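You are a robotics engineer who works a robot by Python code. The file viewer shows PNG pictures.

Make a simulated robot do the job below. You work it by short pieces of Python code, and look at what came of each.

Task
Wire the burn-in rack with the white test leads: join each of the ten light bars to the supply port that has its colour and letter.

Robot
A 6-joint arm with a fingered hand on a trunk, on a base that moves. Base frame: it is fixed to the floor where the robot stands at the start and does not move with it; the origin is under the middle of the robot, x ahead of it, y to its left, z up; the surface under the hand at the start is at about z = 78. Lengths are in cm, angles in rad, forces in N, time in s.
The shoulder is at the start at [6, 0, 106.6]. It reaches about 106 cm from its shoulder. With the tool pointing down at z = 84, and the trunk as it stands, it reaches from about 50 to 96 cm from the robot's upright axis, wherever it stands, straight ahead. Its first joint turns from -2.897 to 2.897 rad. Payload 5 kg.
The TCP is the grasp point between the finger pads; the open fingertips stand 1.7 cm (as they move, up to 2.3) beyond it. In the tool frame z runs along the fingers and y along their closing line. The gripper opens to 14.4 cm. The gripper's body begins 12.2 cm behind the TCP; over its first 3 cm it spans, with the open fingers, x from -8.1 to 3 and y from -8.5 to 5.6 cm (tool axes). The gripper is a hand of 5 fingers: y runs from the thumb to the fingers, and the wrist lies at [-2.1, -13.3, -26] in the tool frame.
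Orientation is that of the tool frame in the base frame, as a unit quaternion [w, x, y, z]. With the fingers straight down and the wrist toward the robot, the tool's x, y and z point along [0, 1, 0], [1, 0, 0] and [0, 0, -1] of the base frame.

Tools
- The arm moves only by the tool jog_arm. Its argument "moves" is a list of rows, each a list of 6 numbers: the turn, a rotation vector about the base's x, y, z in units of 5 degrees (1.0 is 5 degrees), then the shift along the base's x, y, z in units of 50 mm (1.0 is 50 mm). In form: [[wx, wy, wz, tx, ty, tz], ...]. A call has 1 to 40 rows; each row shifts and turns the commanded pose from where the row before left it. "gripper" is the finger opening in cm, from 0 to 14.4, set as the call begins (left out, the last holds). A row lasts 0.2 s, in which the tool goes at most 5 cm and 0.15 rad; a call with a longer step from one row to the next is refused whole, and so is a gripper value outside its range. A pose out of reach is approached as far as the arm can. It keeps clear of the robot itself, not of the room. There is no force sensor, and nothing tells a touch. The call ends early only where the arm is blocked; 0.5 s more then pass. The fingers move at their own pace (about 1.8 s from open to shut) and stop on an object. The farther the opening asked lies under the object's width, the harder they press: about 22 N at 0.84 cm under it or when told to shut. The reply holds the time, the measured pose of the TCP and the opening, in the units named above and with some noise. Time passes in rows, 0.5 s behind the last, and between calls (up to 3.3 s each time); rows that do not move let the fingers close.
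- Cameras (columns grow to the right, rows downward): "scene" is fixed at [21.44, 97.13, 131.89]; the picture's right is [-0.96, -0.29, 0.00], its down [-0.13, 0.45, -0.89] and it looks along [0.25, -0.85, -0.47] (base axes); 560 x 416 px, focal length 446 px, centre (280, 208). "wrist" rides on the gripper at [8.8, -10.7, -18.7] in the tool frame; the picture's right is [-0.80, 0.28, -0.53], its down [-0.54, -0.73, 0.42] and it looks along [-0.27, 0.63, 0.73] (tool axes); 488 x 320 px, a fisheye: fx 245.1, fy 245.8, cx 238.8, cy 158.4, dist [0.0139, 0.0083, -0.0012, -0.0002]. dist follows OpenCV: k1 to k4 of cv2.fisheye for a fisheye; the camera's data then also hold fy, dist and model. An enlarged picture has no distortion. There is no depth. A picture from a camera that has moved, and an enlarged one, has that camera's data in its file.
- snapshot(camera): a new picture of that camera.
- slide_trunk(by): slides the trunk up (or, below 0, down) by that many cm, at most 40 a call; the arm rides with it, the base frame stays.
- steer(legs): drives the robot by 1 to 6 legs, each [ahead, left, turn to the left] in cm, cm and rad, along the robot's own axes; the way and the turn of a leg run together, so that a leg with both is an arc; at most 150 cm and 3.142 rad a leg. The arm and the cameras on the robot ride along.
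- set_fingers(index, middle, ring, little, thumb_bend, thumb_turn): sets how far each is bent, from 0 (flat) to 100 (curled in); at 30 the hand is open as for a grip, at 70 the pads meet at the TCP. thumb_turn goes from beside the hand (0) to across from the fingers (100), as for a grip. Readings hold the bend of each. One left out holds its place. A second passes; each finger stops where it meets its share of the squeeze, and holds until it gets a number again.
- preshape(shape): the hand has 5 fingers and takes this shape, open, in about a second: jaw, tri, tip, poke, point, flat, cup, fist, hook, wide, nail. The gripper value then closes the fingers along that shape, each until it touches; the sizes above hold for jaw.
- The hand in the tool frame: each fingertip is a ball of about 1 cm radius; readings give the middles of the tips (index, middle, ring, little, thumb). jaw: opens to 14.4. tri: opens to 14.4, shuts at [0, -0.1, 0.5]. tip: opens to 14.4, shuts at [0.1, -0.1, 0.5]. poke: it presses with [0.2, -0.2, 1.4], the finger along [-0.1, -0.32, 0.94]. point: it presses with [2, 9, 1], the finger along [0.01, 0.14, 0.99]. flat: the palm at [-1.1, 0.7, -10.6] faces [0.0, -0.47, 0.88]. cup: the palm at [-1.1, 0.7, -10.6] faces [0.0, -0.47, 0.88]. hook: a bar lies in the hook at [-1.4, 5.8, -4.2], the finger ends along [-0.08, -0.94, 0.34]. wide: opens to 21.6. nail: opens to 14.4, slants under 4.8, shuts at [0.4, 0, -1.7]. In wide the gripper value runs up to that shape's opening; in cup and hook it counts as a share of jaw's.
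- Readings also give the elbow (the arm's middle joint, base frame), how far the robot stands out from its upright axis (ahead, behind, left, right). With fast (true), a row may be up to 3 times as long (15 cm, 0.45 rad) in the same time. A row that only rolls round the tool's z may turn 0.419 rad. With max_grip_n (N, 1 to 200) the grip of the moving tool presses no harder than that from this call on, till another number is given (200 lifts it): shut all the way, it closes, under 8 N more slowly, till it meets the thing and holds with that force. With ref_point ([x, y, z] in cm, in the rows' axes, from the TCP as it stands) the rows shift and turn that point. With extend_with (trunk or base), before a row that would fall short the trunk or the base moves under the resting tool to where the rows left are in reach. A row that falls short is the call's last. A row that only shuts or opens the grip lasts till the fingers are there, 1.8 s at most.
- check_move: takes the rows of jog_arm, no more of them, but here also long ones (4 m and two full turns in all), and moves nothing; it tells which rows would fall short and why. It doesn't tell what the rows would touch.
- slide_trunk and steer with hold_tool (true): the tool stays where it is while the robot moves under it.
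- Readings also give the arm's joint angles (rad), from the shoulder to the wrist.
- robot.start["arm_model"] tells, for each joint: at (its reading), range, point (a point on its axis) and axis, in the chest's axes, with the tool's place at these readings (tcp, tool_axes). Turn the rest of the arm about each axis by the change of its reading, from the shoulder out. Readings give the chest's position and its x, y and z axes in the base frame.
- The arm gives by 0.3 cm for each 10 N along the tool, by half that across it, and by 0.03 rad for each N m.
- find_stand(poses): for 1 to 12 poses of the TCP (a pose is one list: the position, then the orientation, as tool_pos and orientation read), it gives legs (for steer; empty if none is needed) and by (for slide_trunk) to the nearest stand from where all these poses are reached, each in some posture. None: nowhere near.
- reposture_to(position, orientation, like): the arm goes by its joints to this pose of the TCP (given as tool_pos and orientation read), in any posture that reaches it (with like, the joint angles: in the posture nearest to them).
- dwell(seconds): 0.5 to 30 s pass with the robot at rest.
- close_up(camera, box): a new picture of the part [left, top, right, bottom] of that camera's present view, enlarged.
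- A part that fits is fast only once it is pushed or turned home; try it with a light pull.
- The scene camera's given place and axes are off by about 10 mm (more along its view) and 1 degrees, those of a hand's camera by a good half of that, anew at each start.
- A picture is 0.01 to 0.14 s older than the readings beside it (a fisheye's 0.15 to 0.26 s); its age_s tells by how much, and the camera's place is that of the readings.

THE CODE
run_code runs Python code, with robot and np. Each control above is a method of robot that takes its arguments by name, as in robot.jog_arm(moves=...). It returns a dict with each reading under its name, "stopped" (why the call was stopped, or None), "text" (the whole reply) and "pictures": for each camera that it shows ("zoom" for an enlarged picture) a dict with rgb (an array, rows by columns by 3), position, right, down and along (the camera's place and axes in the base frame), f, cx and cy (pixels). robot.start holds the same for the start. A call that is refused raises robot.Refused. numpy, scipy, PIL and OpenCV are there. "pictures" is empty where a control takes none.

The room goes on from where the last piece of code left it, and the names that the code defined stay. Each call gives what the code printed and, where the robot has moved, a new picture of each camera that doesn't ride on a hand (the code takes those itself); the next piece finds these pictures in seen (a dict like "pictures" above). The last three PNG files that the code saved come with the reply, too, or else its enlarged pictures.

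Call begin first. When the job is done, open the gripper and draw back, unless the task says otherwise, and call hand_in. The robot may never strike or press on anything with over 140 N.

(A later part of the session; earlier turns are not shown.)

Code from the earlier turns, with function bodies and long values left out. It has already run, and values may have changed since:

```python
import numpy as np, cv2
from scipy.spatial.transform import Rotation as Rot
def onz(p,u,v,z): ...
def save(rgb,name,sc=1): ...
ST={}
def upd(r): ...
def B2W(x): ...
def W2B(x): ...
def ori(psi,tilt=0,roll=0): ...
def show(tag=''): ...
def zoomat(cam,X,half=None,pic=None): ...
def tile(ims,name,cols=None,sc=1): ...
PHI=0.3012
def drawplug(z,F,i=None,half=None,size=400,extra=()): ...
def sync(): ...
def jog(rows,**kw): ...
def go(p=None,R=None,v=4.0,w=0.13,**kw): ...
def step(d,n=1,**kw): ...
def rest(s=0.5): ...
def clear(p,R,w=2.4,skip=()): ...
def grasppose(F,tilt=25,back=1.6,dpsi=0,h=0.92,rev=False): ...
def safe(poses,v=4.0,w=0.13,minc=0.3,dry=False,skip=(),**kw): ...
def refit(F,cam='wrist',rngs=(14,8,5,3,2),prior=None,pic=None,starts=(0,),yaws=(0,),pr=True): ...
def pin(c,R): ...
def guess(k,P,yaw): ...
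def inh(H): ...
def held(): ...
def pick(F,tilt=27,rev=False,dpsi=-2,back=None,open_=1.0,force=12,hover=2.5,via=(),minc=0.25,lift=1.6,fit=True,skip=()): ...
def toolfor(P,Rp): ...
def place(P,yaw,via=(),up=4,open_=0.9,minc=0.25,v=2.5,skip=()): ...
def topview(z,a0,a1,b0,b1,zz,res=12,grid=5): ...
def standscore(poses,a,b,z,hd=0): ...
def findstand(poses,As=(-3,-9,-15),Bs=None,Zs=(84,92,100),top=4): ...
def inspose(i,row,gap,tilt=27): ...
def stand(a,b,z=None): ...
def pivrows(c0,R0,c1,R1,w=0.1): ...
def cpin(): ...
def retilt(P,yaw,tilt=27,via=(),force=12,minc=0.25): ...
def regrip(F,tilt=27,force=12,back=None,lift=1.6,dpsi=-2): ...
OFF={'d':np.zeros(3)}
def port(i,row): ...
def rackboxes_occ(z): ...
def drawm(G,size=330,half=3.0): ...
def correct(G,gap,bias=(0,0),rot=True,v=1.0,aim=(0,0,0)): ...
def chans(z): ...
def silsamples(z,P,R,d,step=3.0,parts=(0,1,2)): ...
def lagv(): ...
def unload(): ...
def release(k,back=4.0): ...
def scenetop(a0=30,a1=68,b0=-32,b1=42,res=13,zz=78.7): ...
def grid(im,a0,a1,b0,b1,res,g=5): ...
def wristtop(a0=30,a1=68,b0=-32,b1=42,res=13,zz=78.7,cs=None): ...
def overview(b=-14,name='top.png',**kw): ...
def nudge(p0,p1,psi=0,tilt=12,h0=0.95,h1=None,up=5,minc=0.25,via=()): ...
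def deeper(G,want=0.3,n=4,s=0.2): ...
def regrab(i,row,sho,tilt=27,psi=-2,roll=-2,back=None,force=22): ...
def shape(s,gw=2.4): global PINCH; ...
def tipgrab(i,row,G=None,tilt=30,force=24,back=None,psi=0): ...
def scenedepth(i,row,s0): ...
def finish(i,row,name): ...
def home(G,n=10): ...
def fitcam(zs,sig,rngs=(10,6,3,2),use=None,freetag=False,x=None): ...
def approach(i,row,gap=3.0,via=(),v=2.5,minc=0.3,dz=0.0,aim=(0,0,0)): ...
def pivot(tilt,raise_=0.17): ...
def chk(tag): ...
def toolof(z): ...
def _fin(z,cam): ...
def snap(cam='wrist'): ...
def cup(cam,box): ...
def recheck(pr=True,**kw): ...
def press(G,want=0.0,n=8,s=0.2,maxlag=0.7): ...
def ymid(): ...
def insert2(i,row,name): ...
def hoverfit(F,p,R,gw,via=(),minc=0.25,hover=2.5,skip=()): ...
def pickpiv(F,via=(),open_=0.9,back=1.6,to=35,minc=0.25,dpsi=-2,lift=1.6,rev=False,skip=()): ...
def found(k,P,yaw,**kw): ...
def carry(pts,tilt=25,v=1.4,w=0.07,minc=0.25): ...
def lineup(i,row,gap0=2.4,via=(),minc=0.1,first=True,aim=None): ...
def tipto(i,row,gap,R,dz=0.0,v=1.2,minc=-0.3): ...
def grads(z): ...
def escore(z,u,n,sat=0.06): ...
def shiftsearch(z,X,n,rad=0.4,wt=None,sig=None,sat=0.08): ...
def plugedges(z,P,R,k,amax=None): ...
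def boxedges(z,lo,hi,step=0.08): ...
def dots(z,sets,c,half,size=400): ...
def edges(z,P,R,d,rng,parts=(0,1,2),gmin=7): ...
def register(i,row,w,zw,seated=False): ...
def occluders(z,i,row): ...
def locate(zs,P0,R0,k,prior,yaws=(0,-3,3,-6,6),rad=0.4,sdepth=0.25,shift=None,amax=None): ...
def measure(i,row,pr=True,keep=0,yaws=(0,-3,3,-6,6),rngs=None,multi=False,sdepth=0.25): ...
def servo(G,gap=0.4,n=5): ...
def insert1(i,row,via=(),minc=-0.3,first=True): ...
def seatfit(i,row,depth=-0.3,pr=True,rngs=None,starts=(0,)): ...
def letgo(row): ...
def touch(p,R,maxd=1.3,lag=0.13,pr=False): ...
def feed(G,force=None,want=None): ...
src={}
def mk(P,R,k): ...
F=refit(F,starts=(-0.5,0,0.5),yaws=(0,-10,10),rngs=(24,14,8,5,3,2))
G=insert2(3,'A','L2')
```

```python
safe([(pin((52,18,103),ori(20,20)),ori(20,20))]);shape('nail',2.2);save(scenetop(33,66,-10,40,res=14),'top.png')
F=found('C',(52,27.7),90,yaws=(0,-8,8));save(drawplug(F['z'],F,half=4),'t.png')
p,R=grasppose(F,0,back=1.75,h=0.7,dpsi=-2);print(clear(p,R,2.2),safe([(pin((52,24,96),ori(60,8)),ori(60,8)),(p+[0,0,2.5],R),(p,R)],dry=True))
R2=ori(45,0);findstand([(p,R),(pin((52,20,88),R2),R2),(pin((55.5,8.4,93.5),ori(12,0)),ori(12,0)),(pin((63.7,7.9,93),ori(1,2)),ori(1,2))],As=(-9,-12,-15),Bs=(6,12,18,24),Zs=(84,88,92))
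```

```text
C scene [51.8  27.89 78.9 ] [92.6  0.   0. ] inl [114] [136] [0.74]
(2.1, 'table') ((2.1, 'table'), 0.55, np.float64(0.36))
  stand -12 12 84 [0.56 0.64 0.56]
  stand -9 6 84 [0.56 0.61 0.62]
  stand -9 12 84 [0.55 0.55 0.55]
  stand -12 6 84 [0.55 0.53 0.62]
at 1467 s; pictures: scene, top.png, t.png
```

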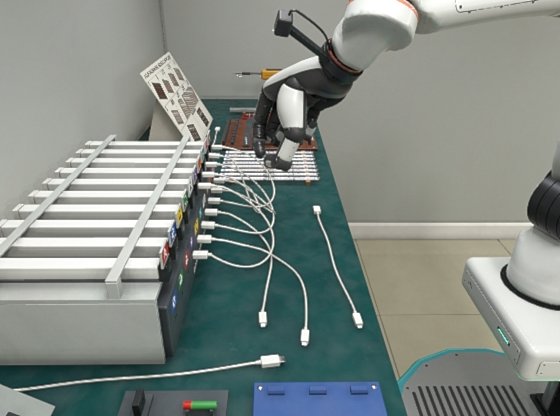

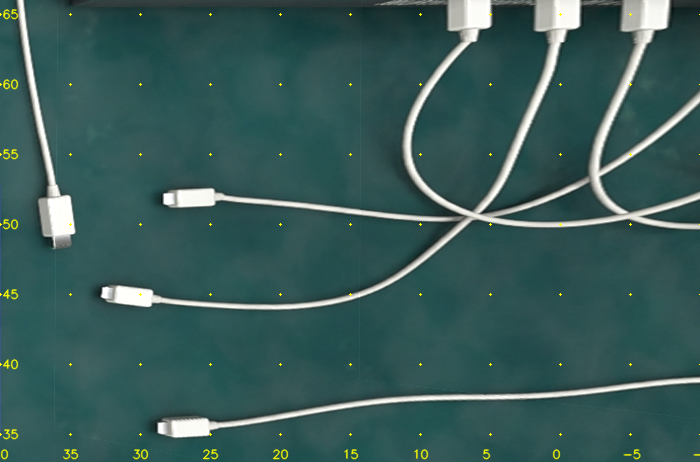

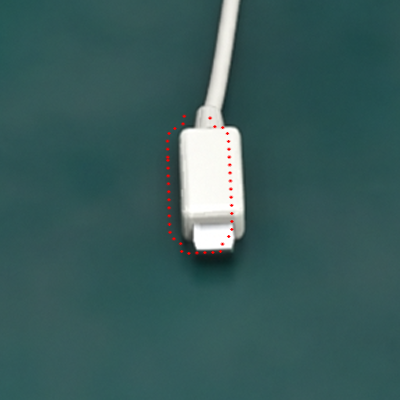

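```python
stand(-12,12,85)
G=pickpiv(F,to=0,back=1.75,via=[(pin((52,24,96),ori(60,8)),ori(60,8))]);save(drawplug(G['z'],G),'t.png');show()
```

```text
chest [-12.   11.9  85.2]
 t 1468.4 p [ 52.02  17.88 103.19] ang [20.  20.   0.1] w 2.3 J [-0.33  0.03  1.48 -1.13  1.59  1.26] stop None
C wrist [52.14 27.86 78.9 ] [92.6 -0.   0. ] inl [118] [175] [0.4]
touch (h,lag) [(0.67, 0.09), (0.69, 0.22), (0.68, 0.32)]
in hand [ 1.54 -0.01 -0.27] [ 1.6 -1.4 -0.7] inl [106] w 0.85
in hand [ 1.58  0.05 -0.24] [ 2.6 -0.8 -0.2] inl [113] w 0.78
 t 1482.7 p [52.18 25.86 78.77] ang [90.6 -0.1 -0.2] w 0.78 J [-0.26  0.11  1.93 -0.47  0.56  0.34] stop None
at 1483 s; pictures: scene, t.png
```

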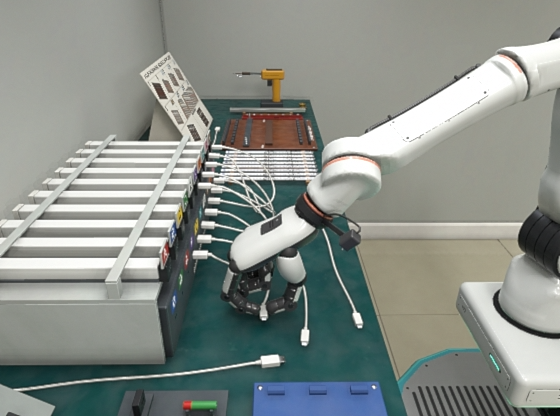

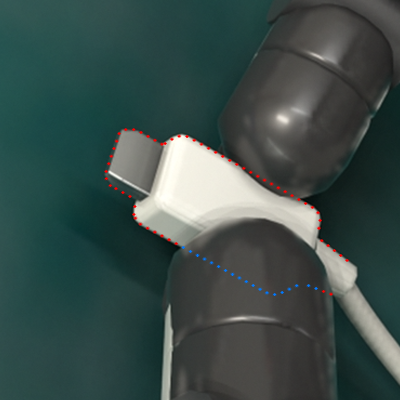

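```python
pts=[((51.5,23.5,85),80),((51,18,91),52),((53,12,94.5),25),((55.5,8.4,93.5),12)]
print(safe([(pin(c,ori(ps,0)),ori(ps,0)) for c,ps in pts],dry=True))
G=carry(pts,tilt=0,v=1.1,w=0.05);G=measure(4,'C');tile(drawm(G,280,2.4),'t.png',4)
```

```text
((4.52, 'table'), 0.66, np.float64(0.66))
in hand [ 1.58  0.05 -0.3 ] [ 0.7 -2.2 -0.4] inl [88] w 0.79
tip [-8.    1.29  0.66] ang [15.  0.  1.] sc (0.83, 0.61) [74, 23] reg 507 [-0.31  0.07 -0.17] hand [1.72 0.25 0.02] w 0.79
at 1490 s; pictures: scene, t.png
```

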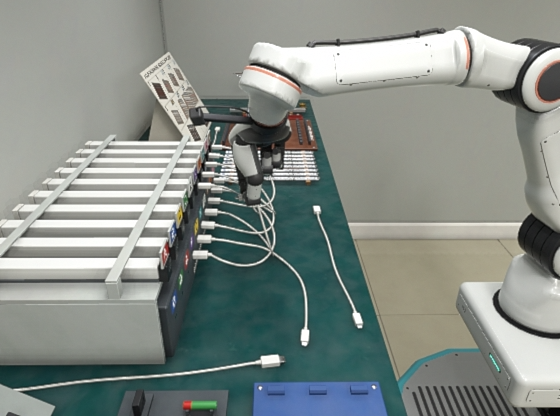

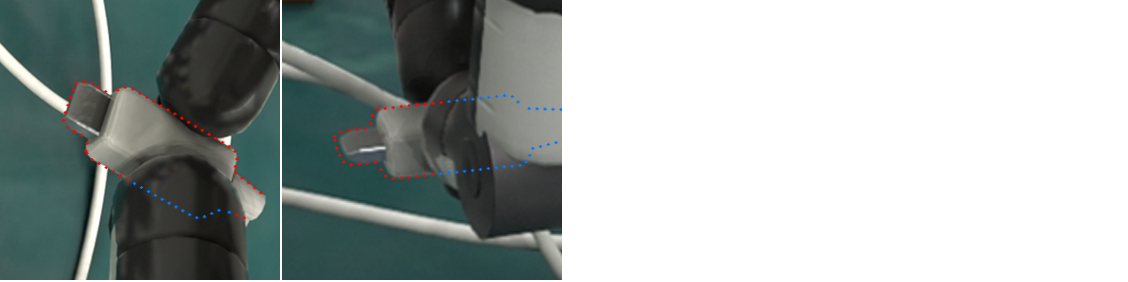

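```python
G=insert1(4,'C')
```

```text
tip [-1.95 -0.1   0.13] ang [1. 1. 0.] sc (0.83, 0.67) [63, 28] reg 0.96 [-0.3  -0.08 -0.04] hand [ 1.7   0.21 -0.01] w 0.79
tip [-0.42  0.01 -0.05] ang [1. 1. 0.] sc (0.77, 0.64) [55, 24] reg 0.89 [-0.32  0.02 -0.12] hand [ 1.7   0.2  -0.03] w 0.79
feed (0.04 tip[ 0.21 -0.01 -0.02] [ 4.  1. -0.] 1.58 (0.65, 0.67)) (-0.19 tip[0.3  0.09 0.04] [ 6.  1. -0.] 1.43 (0.61, 0.62)) (0.12 tip[0.54 0.   0.  ] [ 5.  2. -0.] 1.41 (0.66, 0.6)) w 0.59
at 1499 s; pictures: scene, t.png
```

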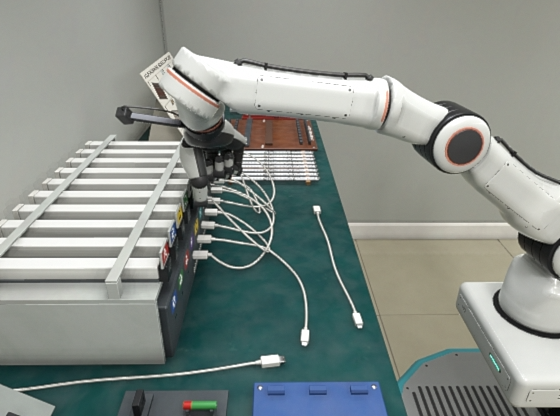

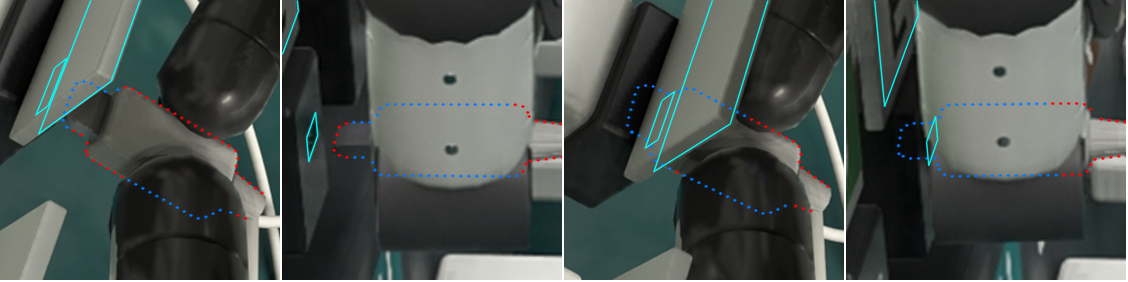

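```python
G=insert2(4,'C','L4')
```

```text
seat: sho -0.01 ang [ 0.3  2.5 -0. ] sc 0.85 [76, 78] reg 585 hand [ 4.48  0.08 -4.5 ]
seat: sho 0.01 ang [-0.4  1.4 -0.6] sc 0.76 [99, 18] reg 0.98 hand [ 1.63 -0.08 -0.07]
push (lag shoulder yaw pitch inl) (-0.16 -0.01 -1 -2 [37, 14]) (-0.19 -0.01 -2 -4 [41, 13]) hand [ 1.54  0.01 -0.02]
seat: sho -0.01 ang [ 1.2 -0.5  0.1] sc 0.9 [76, 69] reg 655 hand [ 5.57 -0.09 -5.54]
neighbour -0.01 [ 1.5  1.  -1.6] [71, 77]
at 1520 s; pictures: scene, t.png
```

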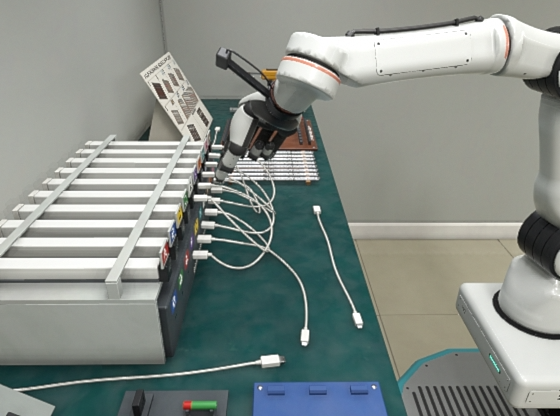

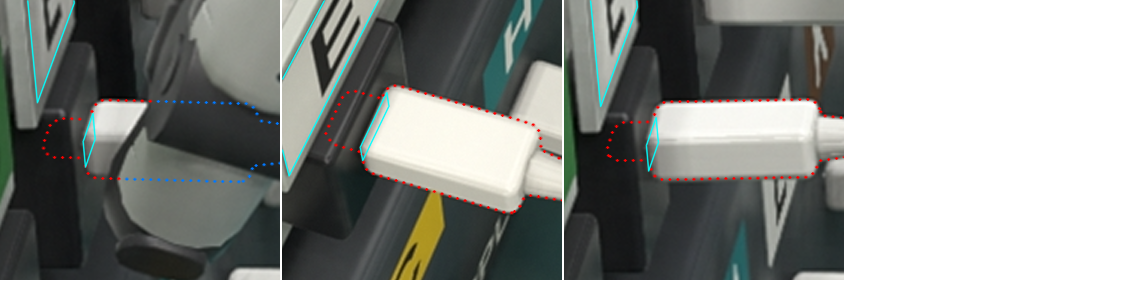

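```python
safe([(pin((48,8,104),ori(0,22)),ori(0,22))]);shape('nail',2.6)
F=found('A',(39.4,-14.8),-86,yaws=(0,-8,8));save(drawplug(F['z'],F,half=4),'t.png')
p,R=grasppose(F,26,back=1.55,h=0.75,dpsi=-2);print(clear(p,R,2.5))
P2=[(p,R),(pin((42,-8,88),ori(-70,25)),ori(-70,25)),(pin((46,5,92),ori(-35,25)),ori(-35,25))]
findstand(P2,As=(-3,-9,-15,-21),Bs=(-24,-12,0,12,24),Zs=(84,92,100),top=6)
findstand(P2+[inspose(2,'A',0)],As=(-3,-9,-15,-21),Bs=(-24,-12,0,12,24),Zs=(84,92,100),top=6)
```

```text
A scene [ 38.99 -14.59  78.95] [-88.5  -0.    0. ] inl [87] [89] [0.38]
(1.28, 'table')
  stand -9 24 84 [0.57 0.71 1.74]
  stand -21 24 100 [0.56 0.65 1.51]
  stand -15 24 84 [0.56 0.64 1.78]
  stand -15 24 92 [0.56 0.63 1.6 ]
  stand -3 24 84 [0.56 0.62 1.73]
  stand -21 12 92 [0.56 0.62 1.86]
  stand -9 24 84 [0.57 0.71 1.21]
  stand -21 24 100 [0.56 0.65 1.09]
  stand -15 24 84 [0.56 0.64 1.26]
  stand -15 24 92 [0.56 0.63 1.13]
  stand -3 24 84 [0.56 0.62 1.19]
  stand -21 12 92 [0.56 0.62 1.4 ]
at 1525 s; pictures: scene, t.png
```

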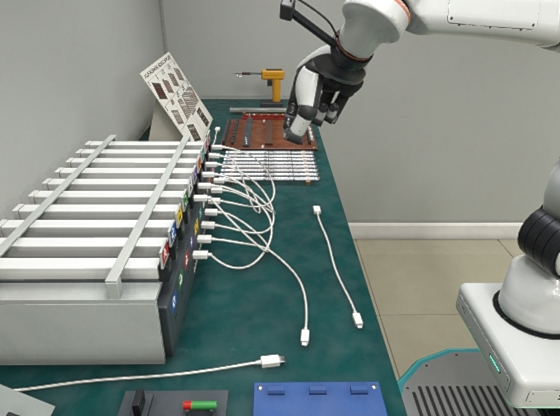

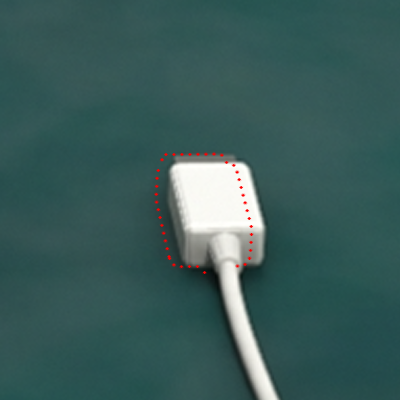

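```python
stand(-11,24,86)
via=[(pin((42,-6,98),ori(-50,25)),ori(-50,25)),(pin((39.3,-12,88),ori(-88,26)),ori(-88,26))]
print(safe(via+[(p,R)],dry=True))
G=pick(F,tilt=26,dpsi=-2,open_=0.9,via=via);save(drawplug(G['z'],G),'t.png');show()
```

```text
chest [-11.   23.6  85.9]
 t 1528.7 p [ 47.92   7.74 104.23] ang [-0.3 22.  -0.2] w 2.62 J [ 0.05 -0.1   1.62 -1.1   1.51  1.29] stop None
((1.28, 'table'), 0.6, np.float64(1.56))
A wrist [ 39.29 -14.44  78.95] [-88.7  -0.    0. ] inl [140] [218] [0.23]
touch (h,lag) [(0.68, 0.05), (0.71, 0.19), (0.78, 0.37)]
in hand [ 1.57  0.13 -0.28] [  4.9 -25.8   1.5] inl [146] w 0.98
 t 1542.4 p [ 39.18 -13.35  78.84] ang [-90.3  26.    0.3] w 0.98 J [ 0.38  0.58  1.38 -1.29  2.08  2.29] stop None
at 1542 s; pictures: scene, t.png
```

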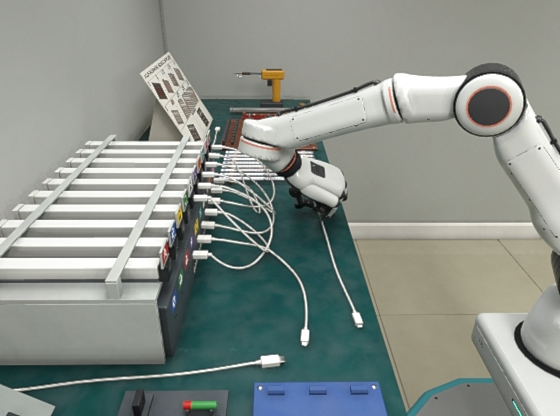

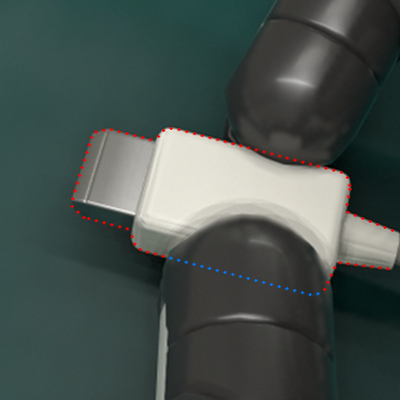

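```python
pts=[((40,-9,87),-80),((43,2,93),-55),((46,13,95),-25),((50,21,92),0),((55.5,21,86),6)]
print(safe([(pin(c,ori(ps,25)),ori(ps,25)) for c,ps in pts]+[inspose(2,'A',0)],dry=True))
G=carry(pts,tilt=25,v=1.3,w=0.05);G=measure(2,'A');tile(drawm(G,280,2.4),'t.png',4)
```

```text
((0.33, 'A3'), 0.68, np.float64(1.15))
in hand [ 1.59  0.11 -0.29] [  2.4 -24.8   0.1] inl [149] w 1.07
tip [-7.71  2.09  2.25] ang [ 8. -0.  0.] sc (0.87, 0.81) [124, 60] reg 619 [-0.07  0.02  0.08] hand [ 1.6   0.16 -0.19] w 1.07
at 1553 s; pictures: scene, t.png
```

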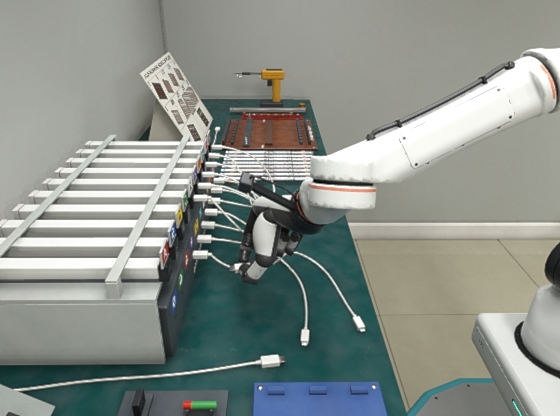

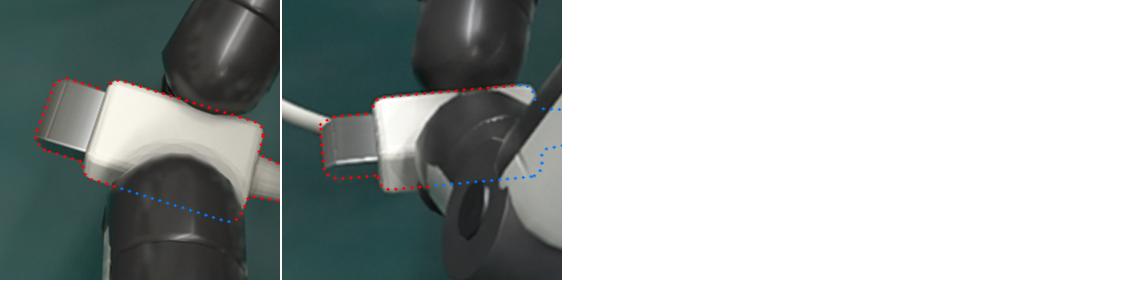

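```python
G=insert1(2,'A')
```

```text
tip [-1.96  0.04 -0.08] ang [ 3.  1. -1.] sc (0.78, 0.87) [106, 56] reg 583 [-0.16  0.03  0.05] hand [ 1.59  0.15 -0.19] w 1.07
tip [-0.34 -0.05 -0.12] ang [ 1.  2. -1.] sc (0.82, 0.58) [87, 32] reg 520 [-0.03 -0.11 -0.02] hand [ 1.6   0.22 -0.37] w 1.06
tip [-0.37 -0.02 -0.04] ang [ 2.  3. -1.] sc (0.85, 0.6) [99, 34] reg 520 [-0.13 -0.08 -0.21] hand [ 1.6   0.2  -0.41] w 1.06
feed (-0.16 tip[ 0.26 -0.15 -0.13] [ 1.  8. -1.] 1.36 (0.81, 0.7)) (-0.12 tip[ 0.29 -0.06 -0.1 ] [ 2.  9. -1.] 1.22 (0.86, 0.65)) (0.11 tip[ 0.26 -0.2  -0.2 ] [-1.  9. -1.] 0.81 (0.76, 0.39)) w 0.69
at 1565 s; pictures: scene, t.png
```

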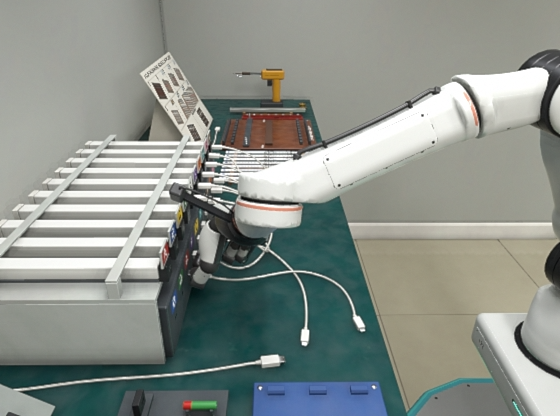

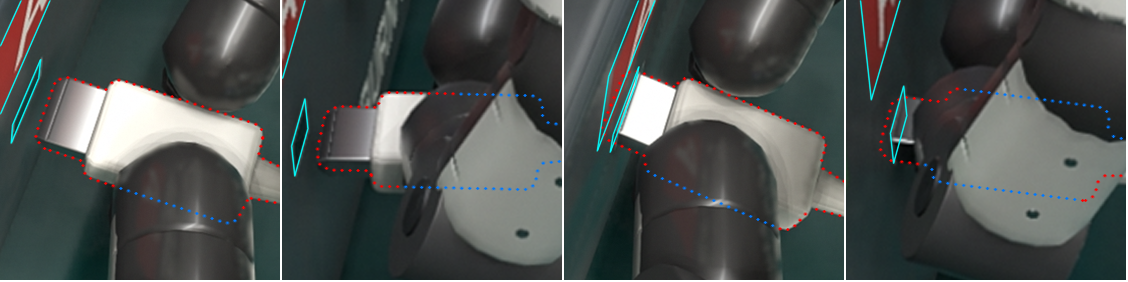

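```python
G=insert2(2,'A','L8')
```

```text
seat: sho -0.68 ang [ 4.7 20.2 -3.2] sc 0.62 [84, 103] reg 847 hand [ 2.43 -0.04 -5.9 ]
at 1574 s; pictures: scene, t.png
```

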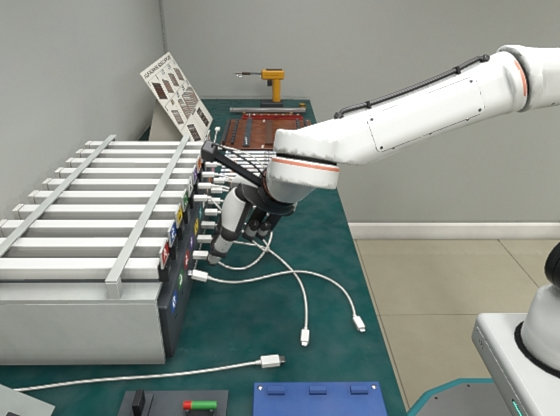

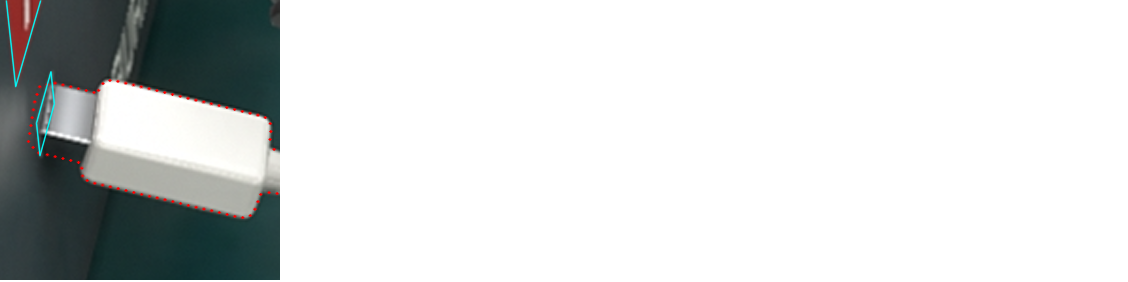

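```python
G=seatfit(2,'A',-0.68);OFF['d']=G['off'];print(G['tip'],G['off'],ST['r']['grip_width'])
c=G['P']+G['R']@[-1.85,0,0]-OFF['d'];print(c-port(2,'A'))
for tl in(24,30,35):
  for ps in(0,4):
    R=ori(ps,tl,-2);print(tl,ps,clear(pin(c,R),R,2.5,('A2',)))
```

```text
seat: sho -0.68 ang [ 4.8 20.3 -3.3] sc 0.59 [88, 103] reg 830 hand [ 2.42 -0.04 -5.9 ]
[0.165 0.067 0.033] [-0.105  0.056 -0.122] 2.49
[-2.301 -0.203 -0.798]
24 0 (0.32, 'A3')
24 4 (0.29, 'A3')
30 0 (0.29, 'A3')
30 4 (0.24, 'A3')
35 0 (0.26, 'A3')
35 4 (0.21, 'A3')
at 1574 s; pictures: 4091_zoom.png, 4092_zoom.png, 4094_zoom.png
```

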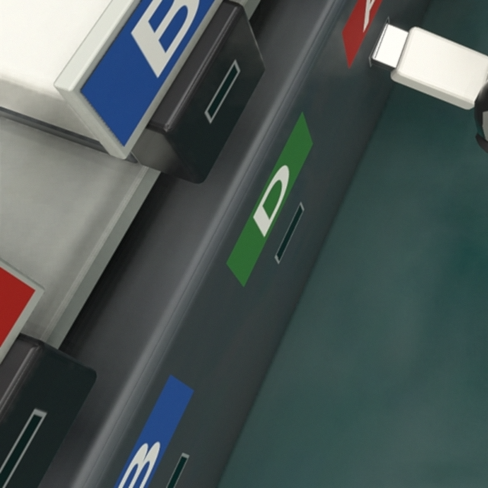

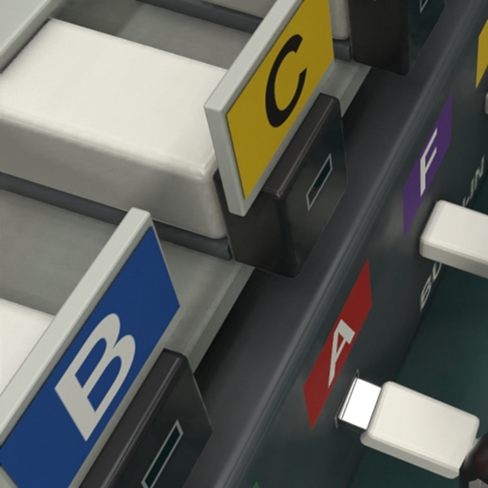

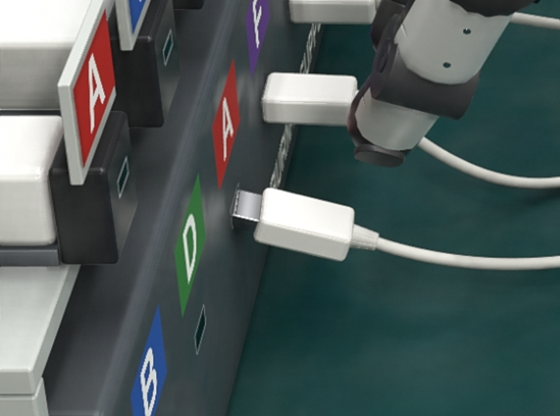

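```python
R=ori(1,36,-2);skip=('A2',)
safe([(pin(c+[-0.8,0,2.2],R),R)],v=2,skip=skip,minc=0.1);go(pin(c,R),R,v=0.6);rest()
G=seatfit(2,'A',-0.68);e=G['pin']-[1.85,0,0.0];print(e)
if G['inl'][0]>50 and 0.12<np.abs(e).max()<0.7: step(G['R']@(e*[1,0.7,0.7]))
jog([[0]*6]*2,gripper=0,max_grip_n=24);rest()
G=seatfit(2,'A',-0.68);ims=drawm(G,280,2.4);print(ST['r']['grip_width'])
X=port(2,'A');c0=cpin();Lp=G['pin'][0]-G['sho'][0];pt=np.radians(G['ang'][1]);yw=np.radians(G['ang'][0])
d=np.array([-Lp*(1-np.cos(pt))+0.12,Lp*np.sin(yw),Lp*np.sin(pt)]);print(d)
if G['inl'][0]>40 and ST['r']['grip_width']>1.2:
    R=ori(0,27,-2);go(pin(c0+d,R),R,v=0.2,w=0.03);rest();G=seatfit(2,'A',-0.6,starts=(0,0.2));ims+=drawm(G,280,2.4);print(lagv(),ST['r']['grip_width'])
tile(ims,'t.png',4)
```

```text
seat: sho -0.66 ang [ 4.1 19.1 -0.9] sc 0.57 [113, 49] reg 605 hand [ 1.83  0.07 -0.05]
[-0.021  0.074 -0.048]
seat: sho -0.7 ang [ 6.2 17.8 -0.1] sc 0.51 [64, 42] reg 632 hand [ 1.83  0.03 -0.03]
1.29
[-0.001  0.271  0.772]
seat: sho -0.74 ang [2.2 6.8 0.7] sc 0.67 [58, 27] reg 611 hand [ 1.76  0.   -0.03]
[-0.167 -0.181 -0.258] 1.23
at 1581 s; pictures: scene, t.png
```

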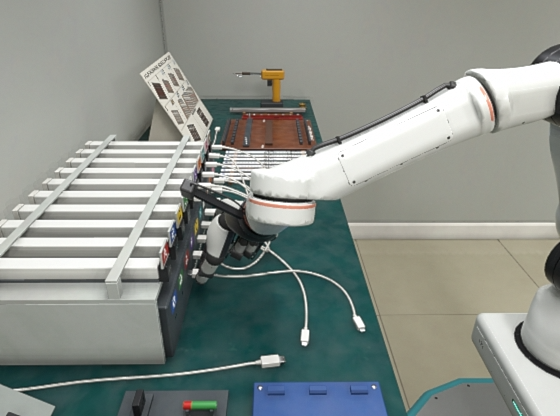

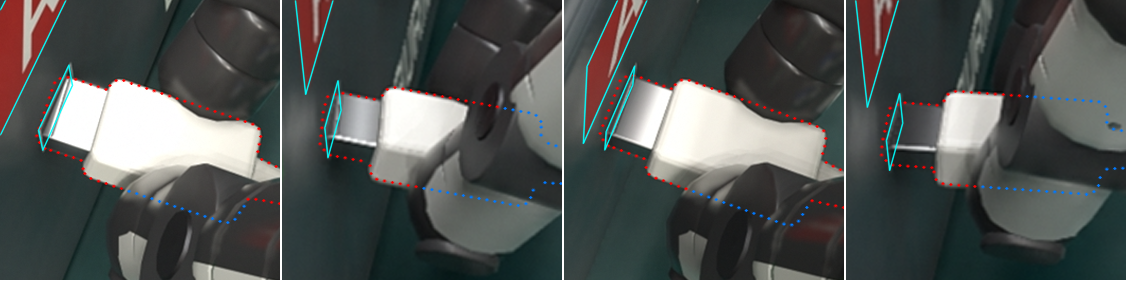

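```python
step([0,0.06,0.2]);rest();G=seatfit(2,'A',-0.72);G=home(G,n=10);tile(drawm(G,280,2.4),'t.png',4)
```

```text
seat: sho -0.74 ang [1.1 3.1 0.1] sc 0.68 [71, 33] reg 586 hand [ 1.73 -0.01 -0.04]
push (lag shoulder yaw pitch inl) (-0.12 -0.64 3 3 [62, 31]) (-0.11 -0.51 2 -1 [60, 27]) (-0.28 -0.41 2 0 [53, 29]) (-0.40 -0.16 -0 -1 [52, 19]) (-0.47 0.04 -0 0 [58, 22]) (-0.60 0.04 -1 -0 [53, 23]) hand [ 1.62 -0.05 -0.  ]
at 1588 s; pictures: scene, t.png
```

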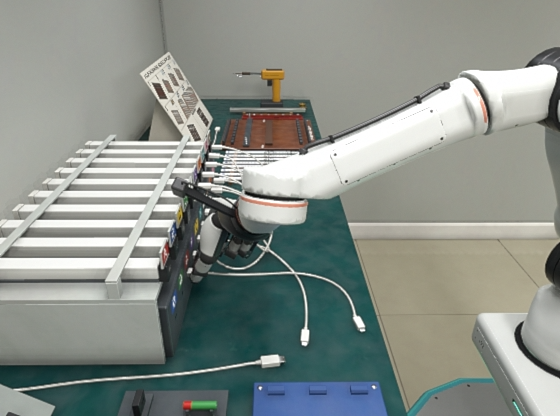

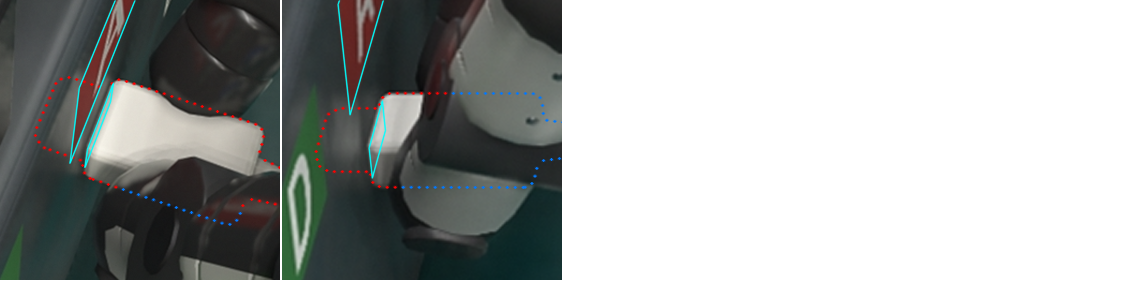

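```python
G=finish(2,'A','L8');tile(drawm(G,280,2.2),'t.png',4)
safe([(pin((50,14,104),ori(10,22)),ori(10,22))]);shape('nail',2.2);save(scenetop(30,66,-10,42,res=14),'top.png')
```

```text
seat: sho 0.01 ang [ 0.2  0.6 -1.2] sc 0.99 [91, 102] reg 823 hand [ 5.67  0.04 -5.48]
neighbour -0.0 [ 0.4  3.6 -2.3] [97, 81]
at 1599 s; pictures: scene, t.png, top.png
```

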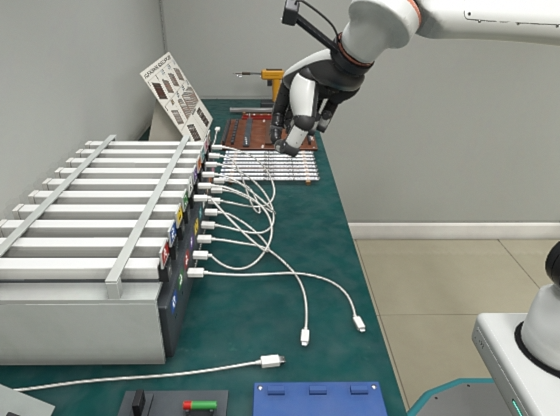

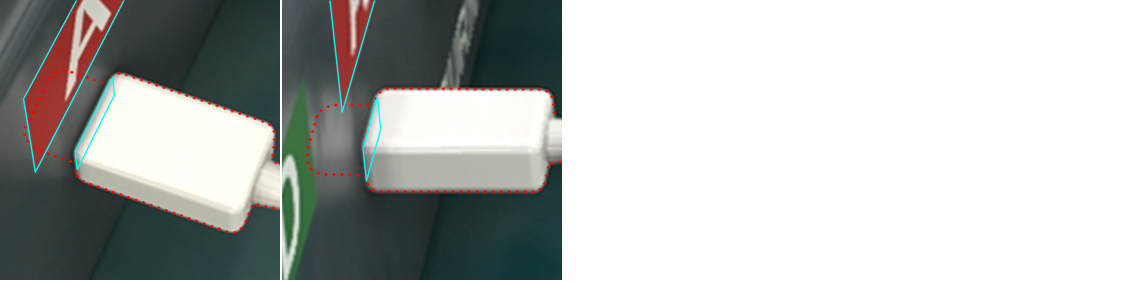

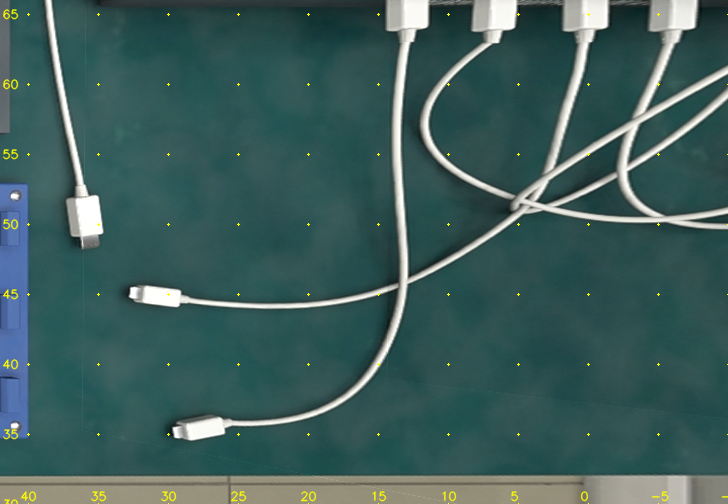

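```python
F=guess('C',(71,-37),90)
p,R=grasppose(F,0,back=1.75,h=0.7,dpsi=-2);print(clear(p,R,2.2))
P2=[(p,R),(pin((71,-38,100),R),R)]
findstand(P2,As=(-3,-9),Bs=(-48,-36,-24,-12,0),Zs=(84,92,100),top=6)
```

```text
(-0.89, 'led')
  stand -3 -12 92 [0.58 1.06 0.65]
  stand -3 -24 84 [0.58 1.02 0.68]
  stand -9 -24 92 [0.58 0.99 0.58]
  stand -9 -12 100 [0.58 0.95 0.59]
  stand -3 -48 84 [0.58 0.95 0.63]
  stand -3 -36 84 [0.58 0.93 0.61]
at 1599 s; pictures: none, as the robot has not moved
```

```python
safe([(pin((46,14,108),ori(0,10)),ori(0,10))])
upd(robot.slide_trunk(by=8));sync()
x,y,h=ST['r']['robot x, y, heading'];d=B2W([-7,-24,0])-[x,y,0];d=Rot.from_rotvec([0,0,-h]).apply(d);print(d)
r=upd(robot.steer(legs=[[float(d[0]),float(d[1]),float(PHI-h)]]));print(r['stopped']);sync();print(W2B(ST['cp']),cpin());show()
R=ori(40,-10);print(safe([(pin((66,-42,104),R),R)],dry=True))
```

```text
[  4.608 -47.75    0.   ]
None
[ -6.505 -23.77   93.88 ] [ 50.416 -32.987 115.895]
 t 1604.3 p [ 50.37 -33.02 114.16] ang [ 0.7 10.1  0.3] w 2.27 J [-0.09  0.01  1.41 -1.29  1.96  1.01] stop None
((3.47, 'card'), 1.01, np.float64(1.46))
at 1604 s; pictures: scene
```

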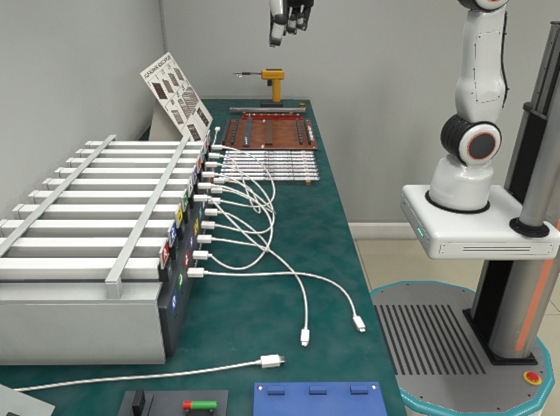

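```python
R=ori(30,-5);safe([(pin((62,-42,104),R),R)]);rest()
w=snap('wrist');save(w['rgb'],'w.png',2);print(w['position'])
print(src['topview'][1]);print(src.get('wristtop',('',''))[1])
```

```text
[ 65.152 -27.301 120.666]
Traceback (most recent call last):
  File "code174", line 3, in <module>
    print(src['topview'][1]);print(src.get('wristtop',('',''))[1])
          ~~~^^^^^^^^^^^
KeyError: 'topview'
at 1606 s; pictures: scene, w.png
```

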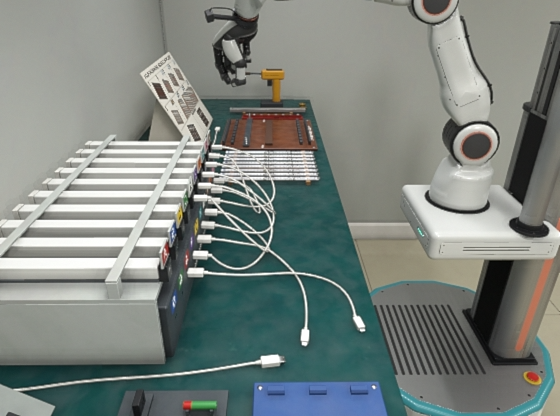

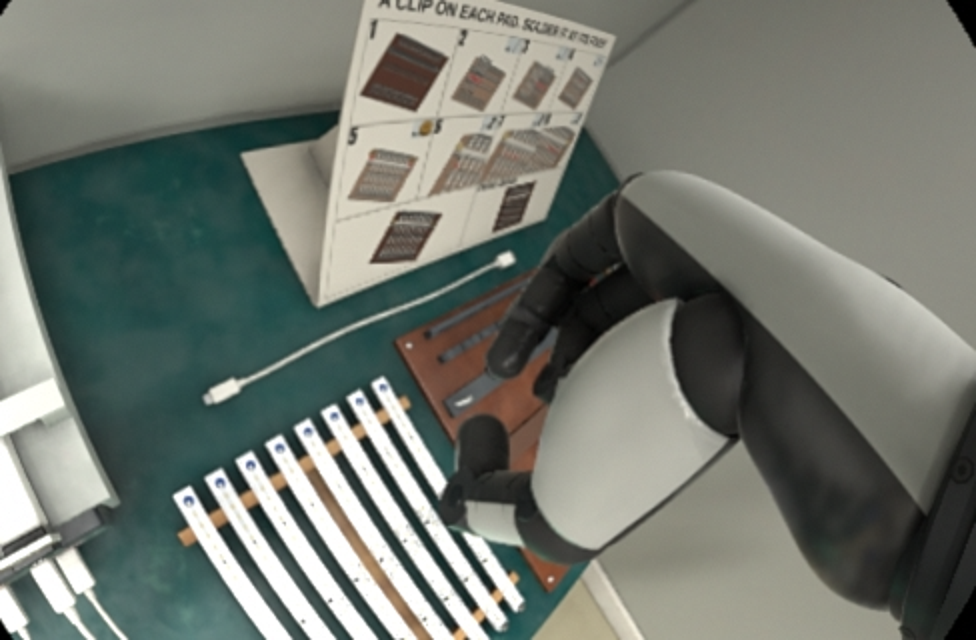

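```python
s=snap('scene')
print('plug',onz(w,107,197,79.0))
for uv in[(87,245),(96,241),(103,237),(118,229),(133,221),(148,212),(186,190)]: print('strip end',onz(w,*uv,80.0).round(1),onz(w,*uv,81).round(1))
print('card foot',onz(w,160,154,78.5).round(1),onz(w,273,108,78.5).round(1),onz(w,121,77,78.5).round(1))
F=refit(guess('C',onz(w,107,197,79.0)[:2],90),starts=(-0.5,0,0.5),yaws=(0,-8,8),rngs=(24,14,8,5,3,2))
z=zoomat('wrist',[67,-38,79],half=75);im=topview(z,58,80,-52,-26,79.0,res=24)
tile([drawplug(F['z'],F,half=4)],'t.png',1);save(im,'top.png')
z2=zoomat('scene',[66,-38,80]);save(z2['rgb'],'s.png')
```

```text
plug [ 71.382 -37.467  79.   ]
strip end [ 66.  -30.5  80. ] [ 66.  -30.4  81. ]
strip end [ 65.9 -32.1  80. ] [ 65.8 -32.   81. ]
strip end [ 65.9 -33.4  80. ] [ 65.9 -33.3  81. ]
strip end [ 65.8 -36.3  80. ] [ 65.8 -36.1  81. ]
strip end [ 65.8 -39.3  80. ] [ 65.7 -39.   81. ]
strip end [ 65.8 -42.4  80. ] [ 65.8 -42.1  81. ]
strip end [ 65.9 -51.4  80. ] [ 65.9 -50.8  81. ]
card foot [ 74.7 -51.   78.5] [ 75.3 -94.4  78.5] [ 94.  -50.8  78.5]
C wrist [ 71.21 -37.15  78.9 ] [90.1  0.  -0. ] inl [154] [160] [0.42]
at 1606 s; pictures: t.png, top.png, s.png
```

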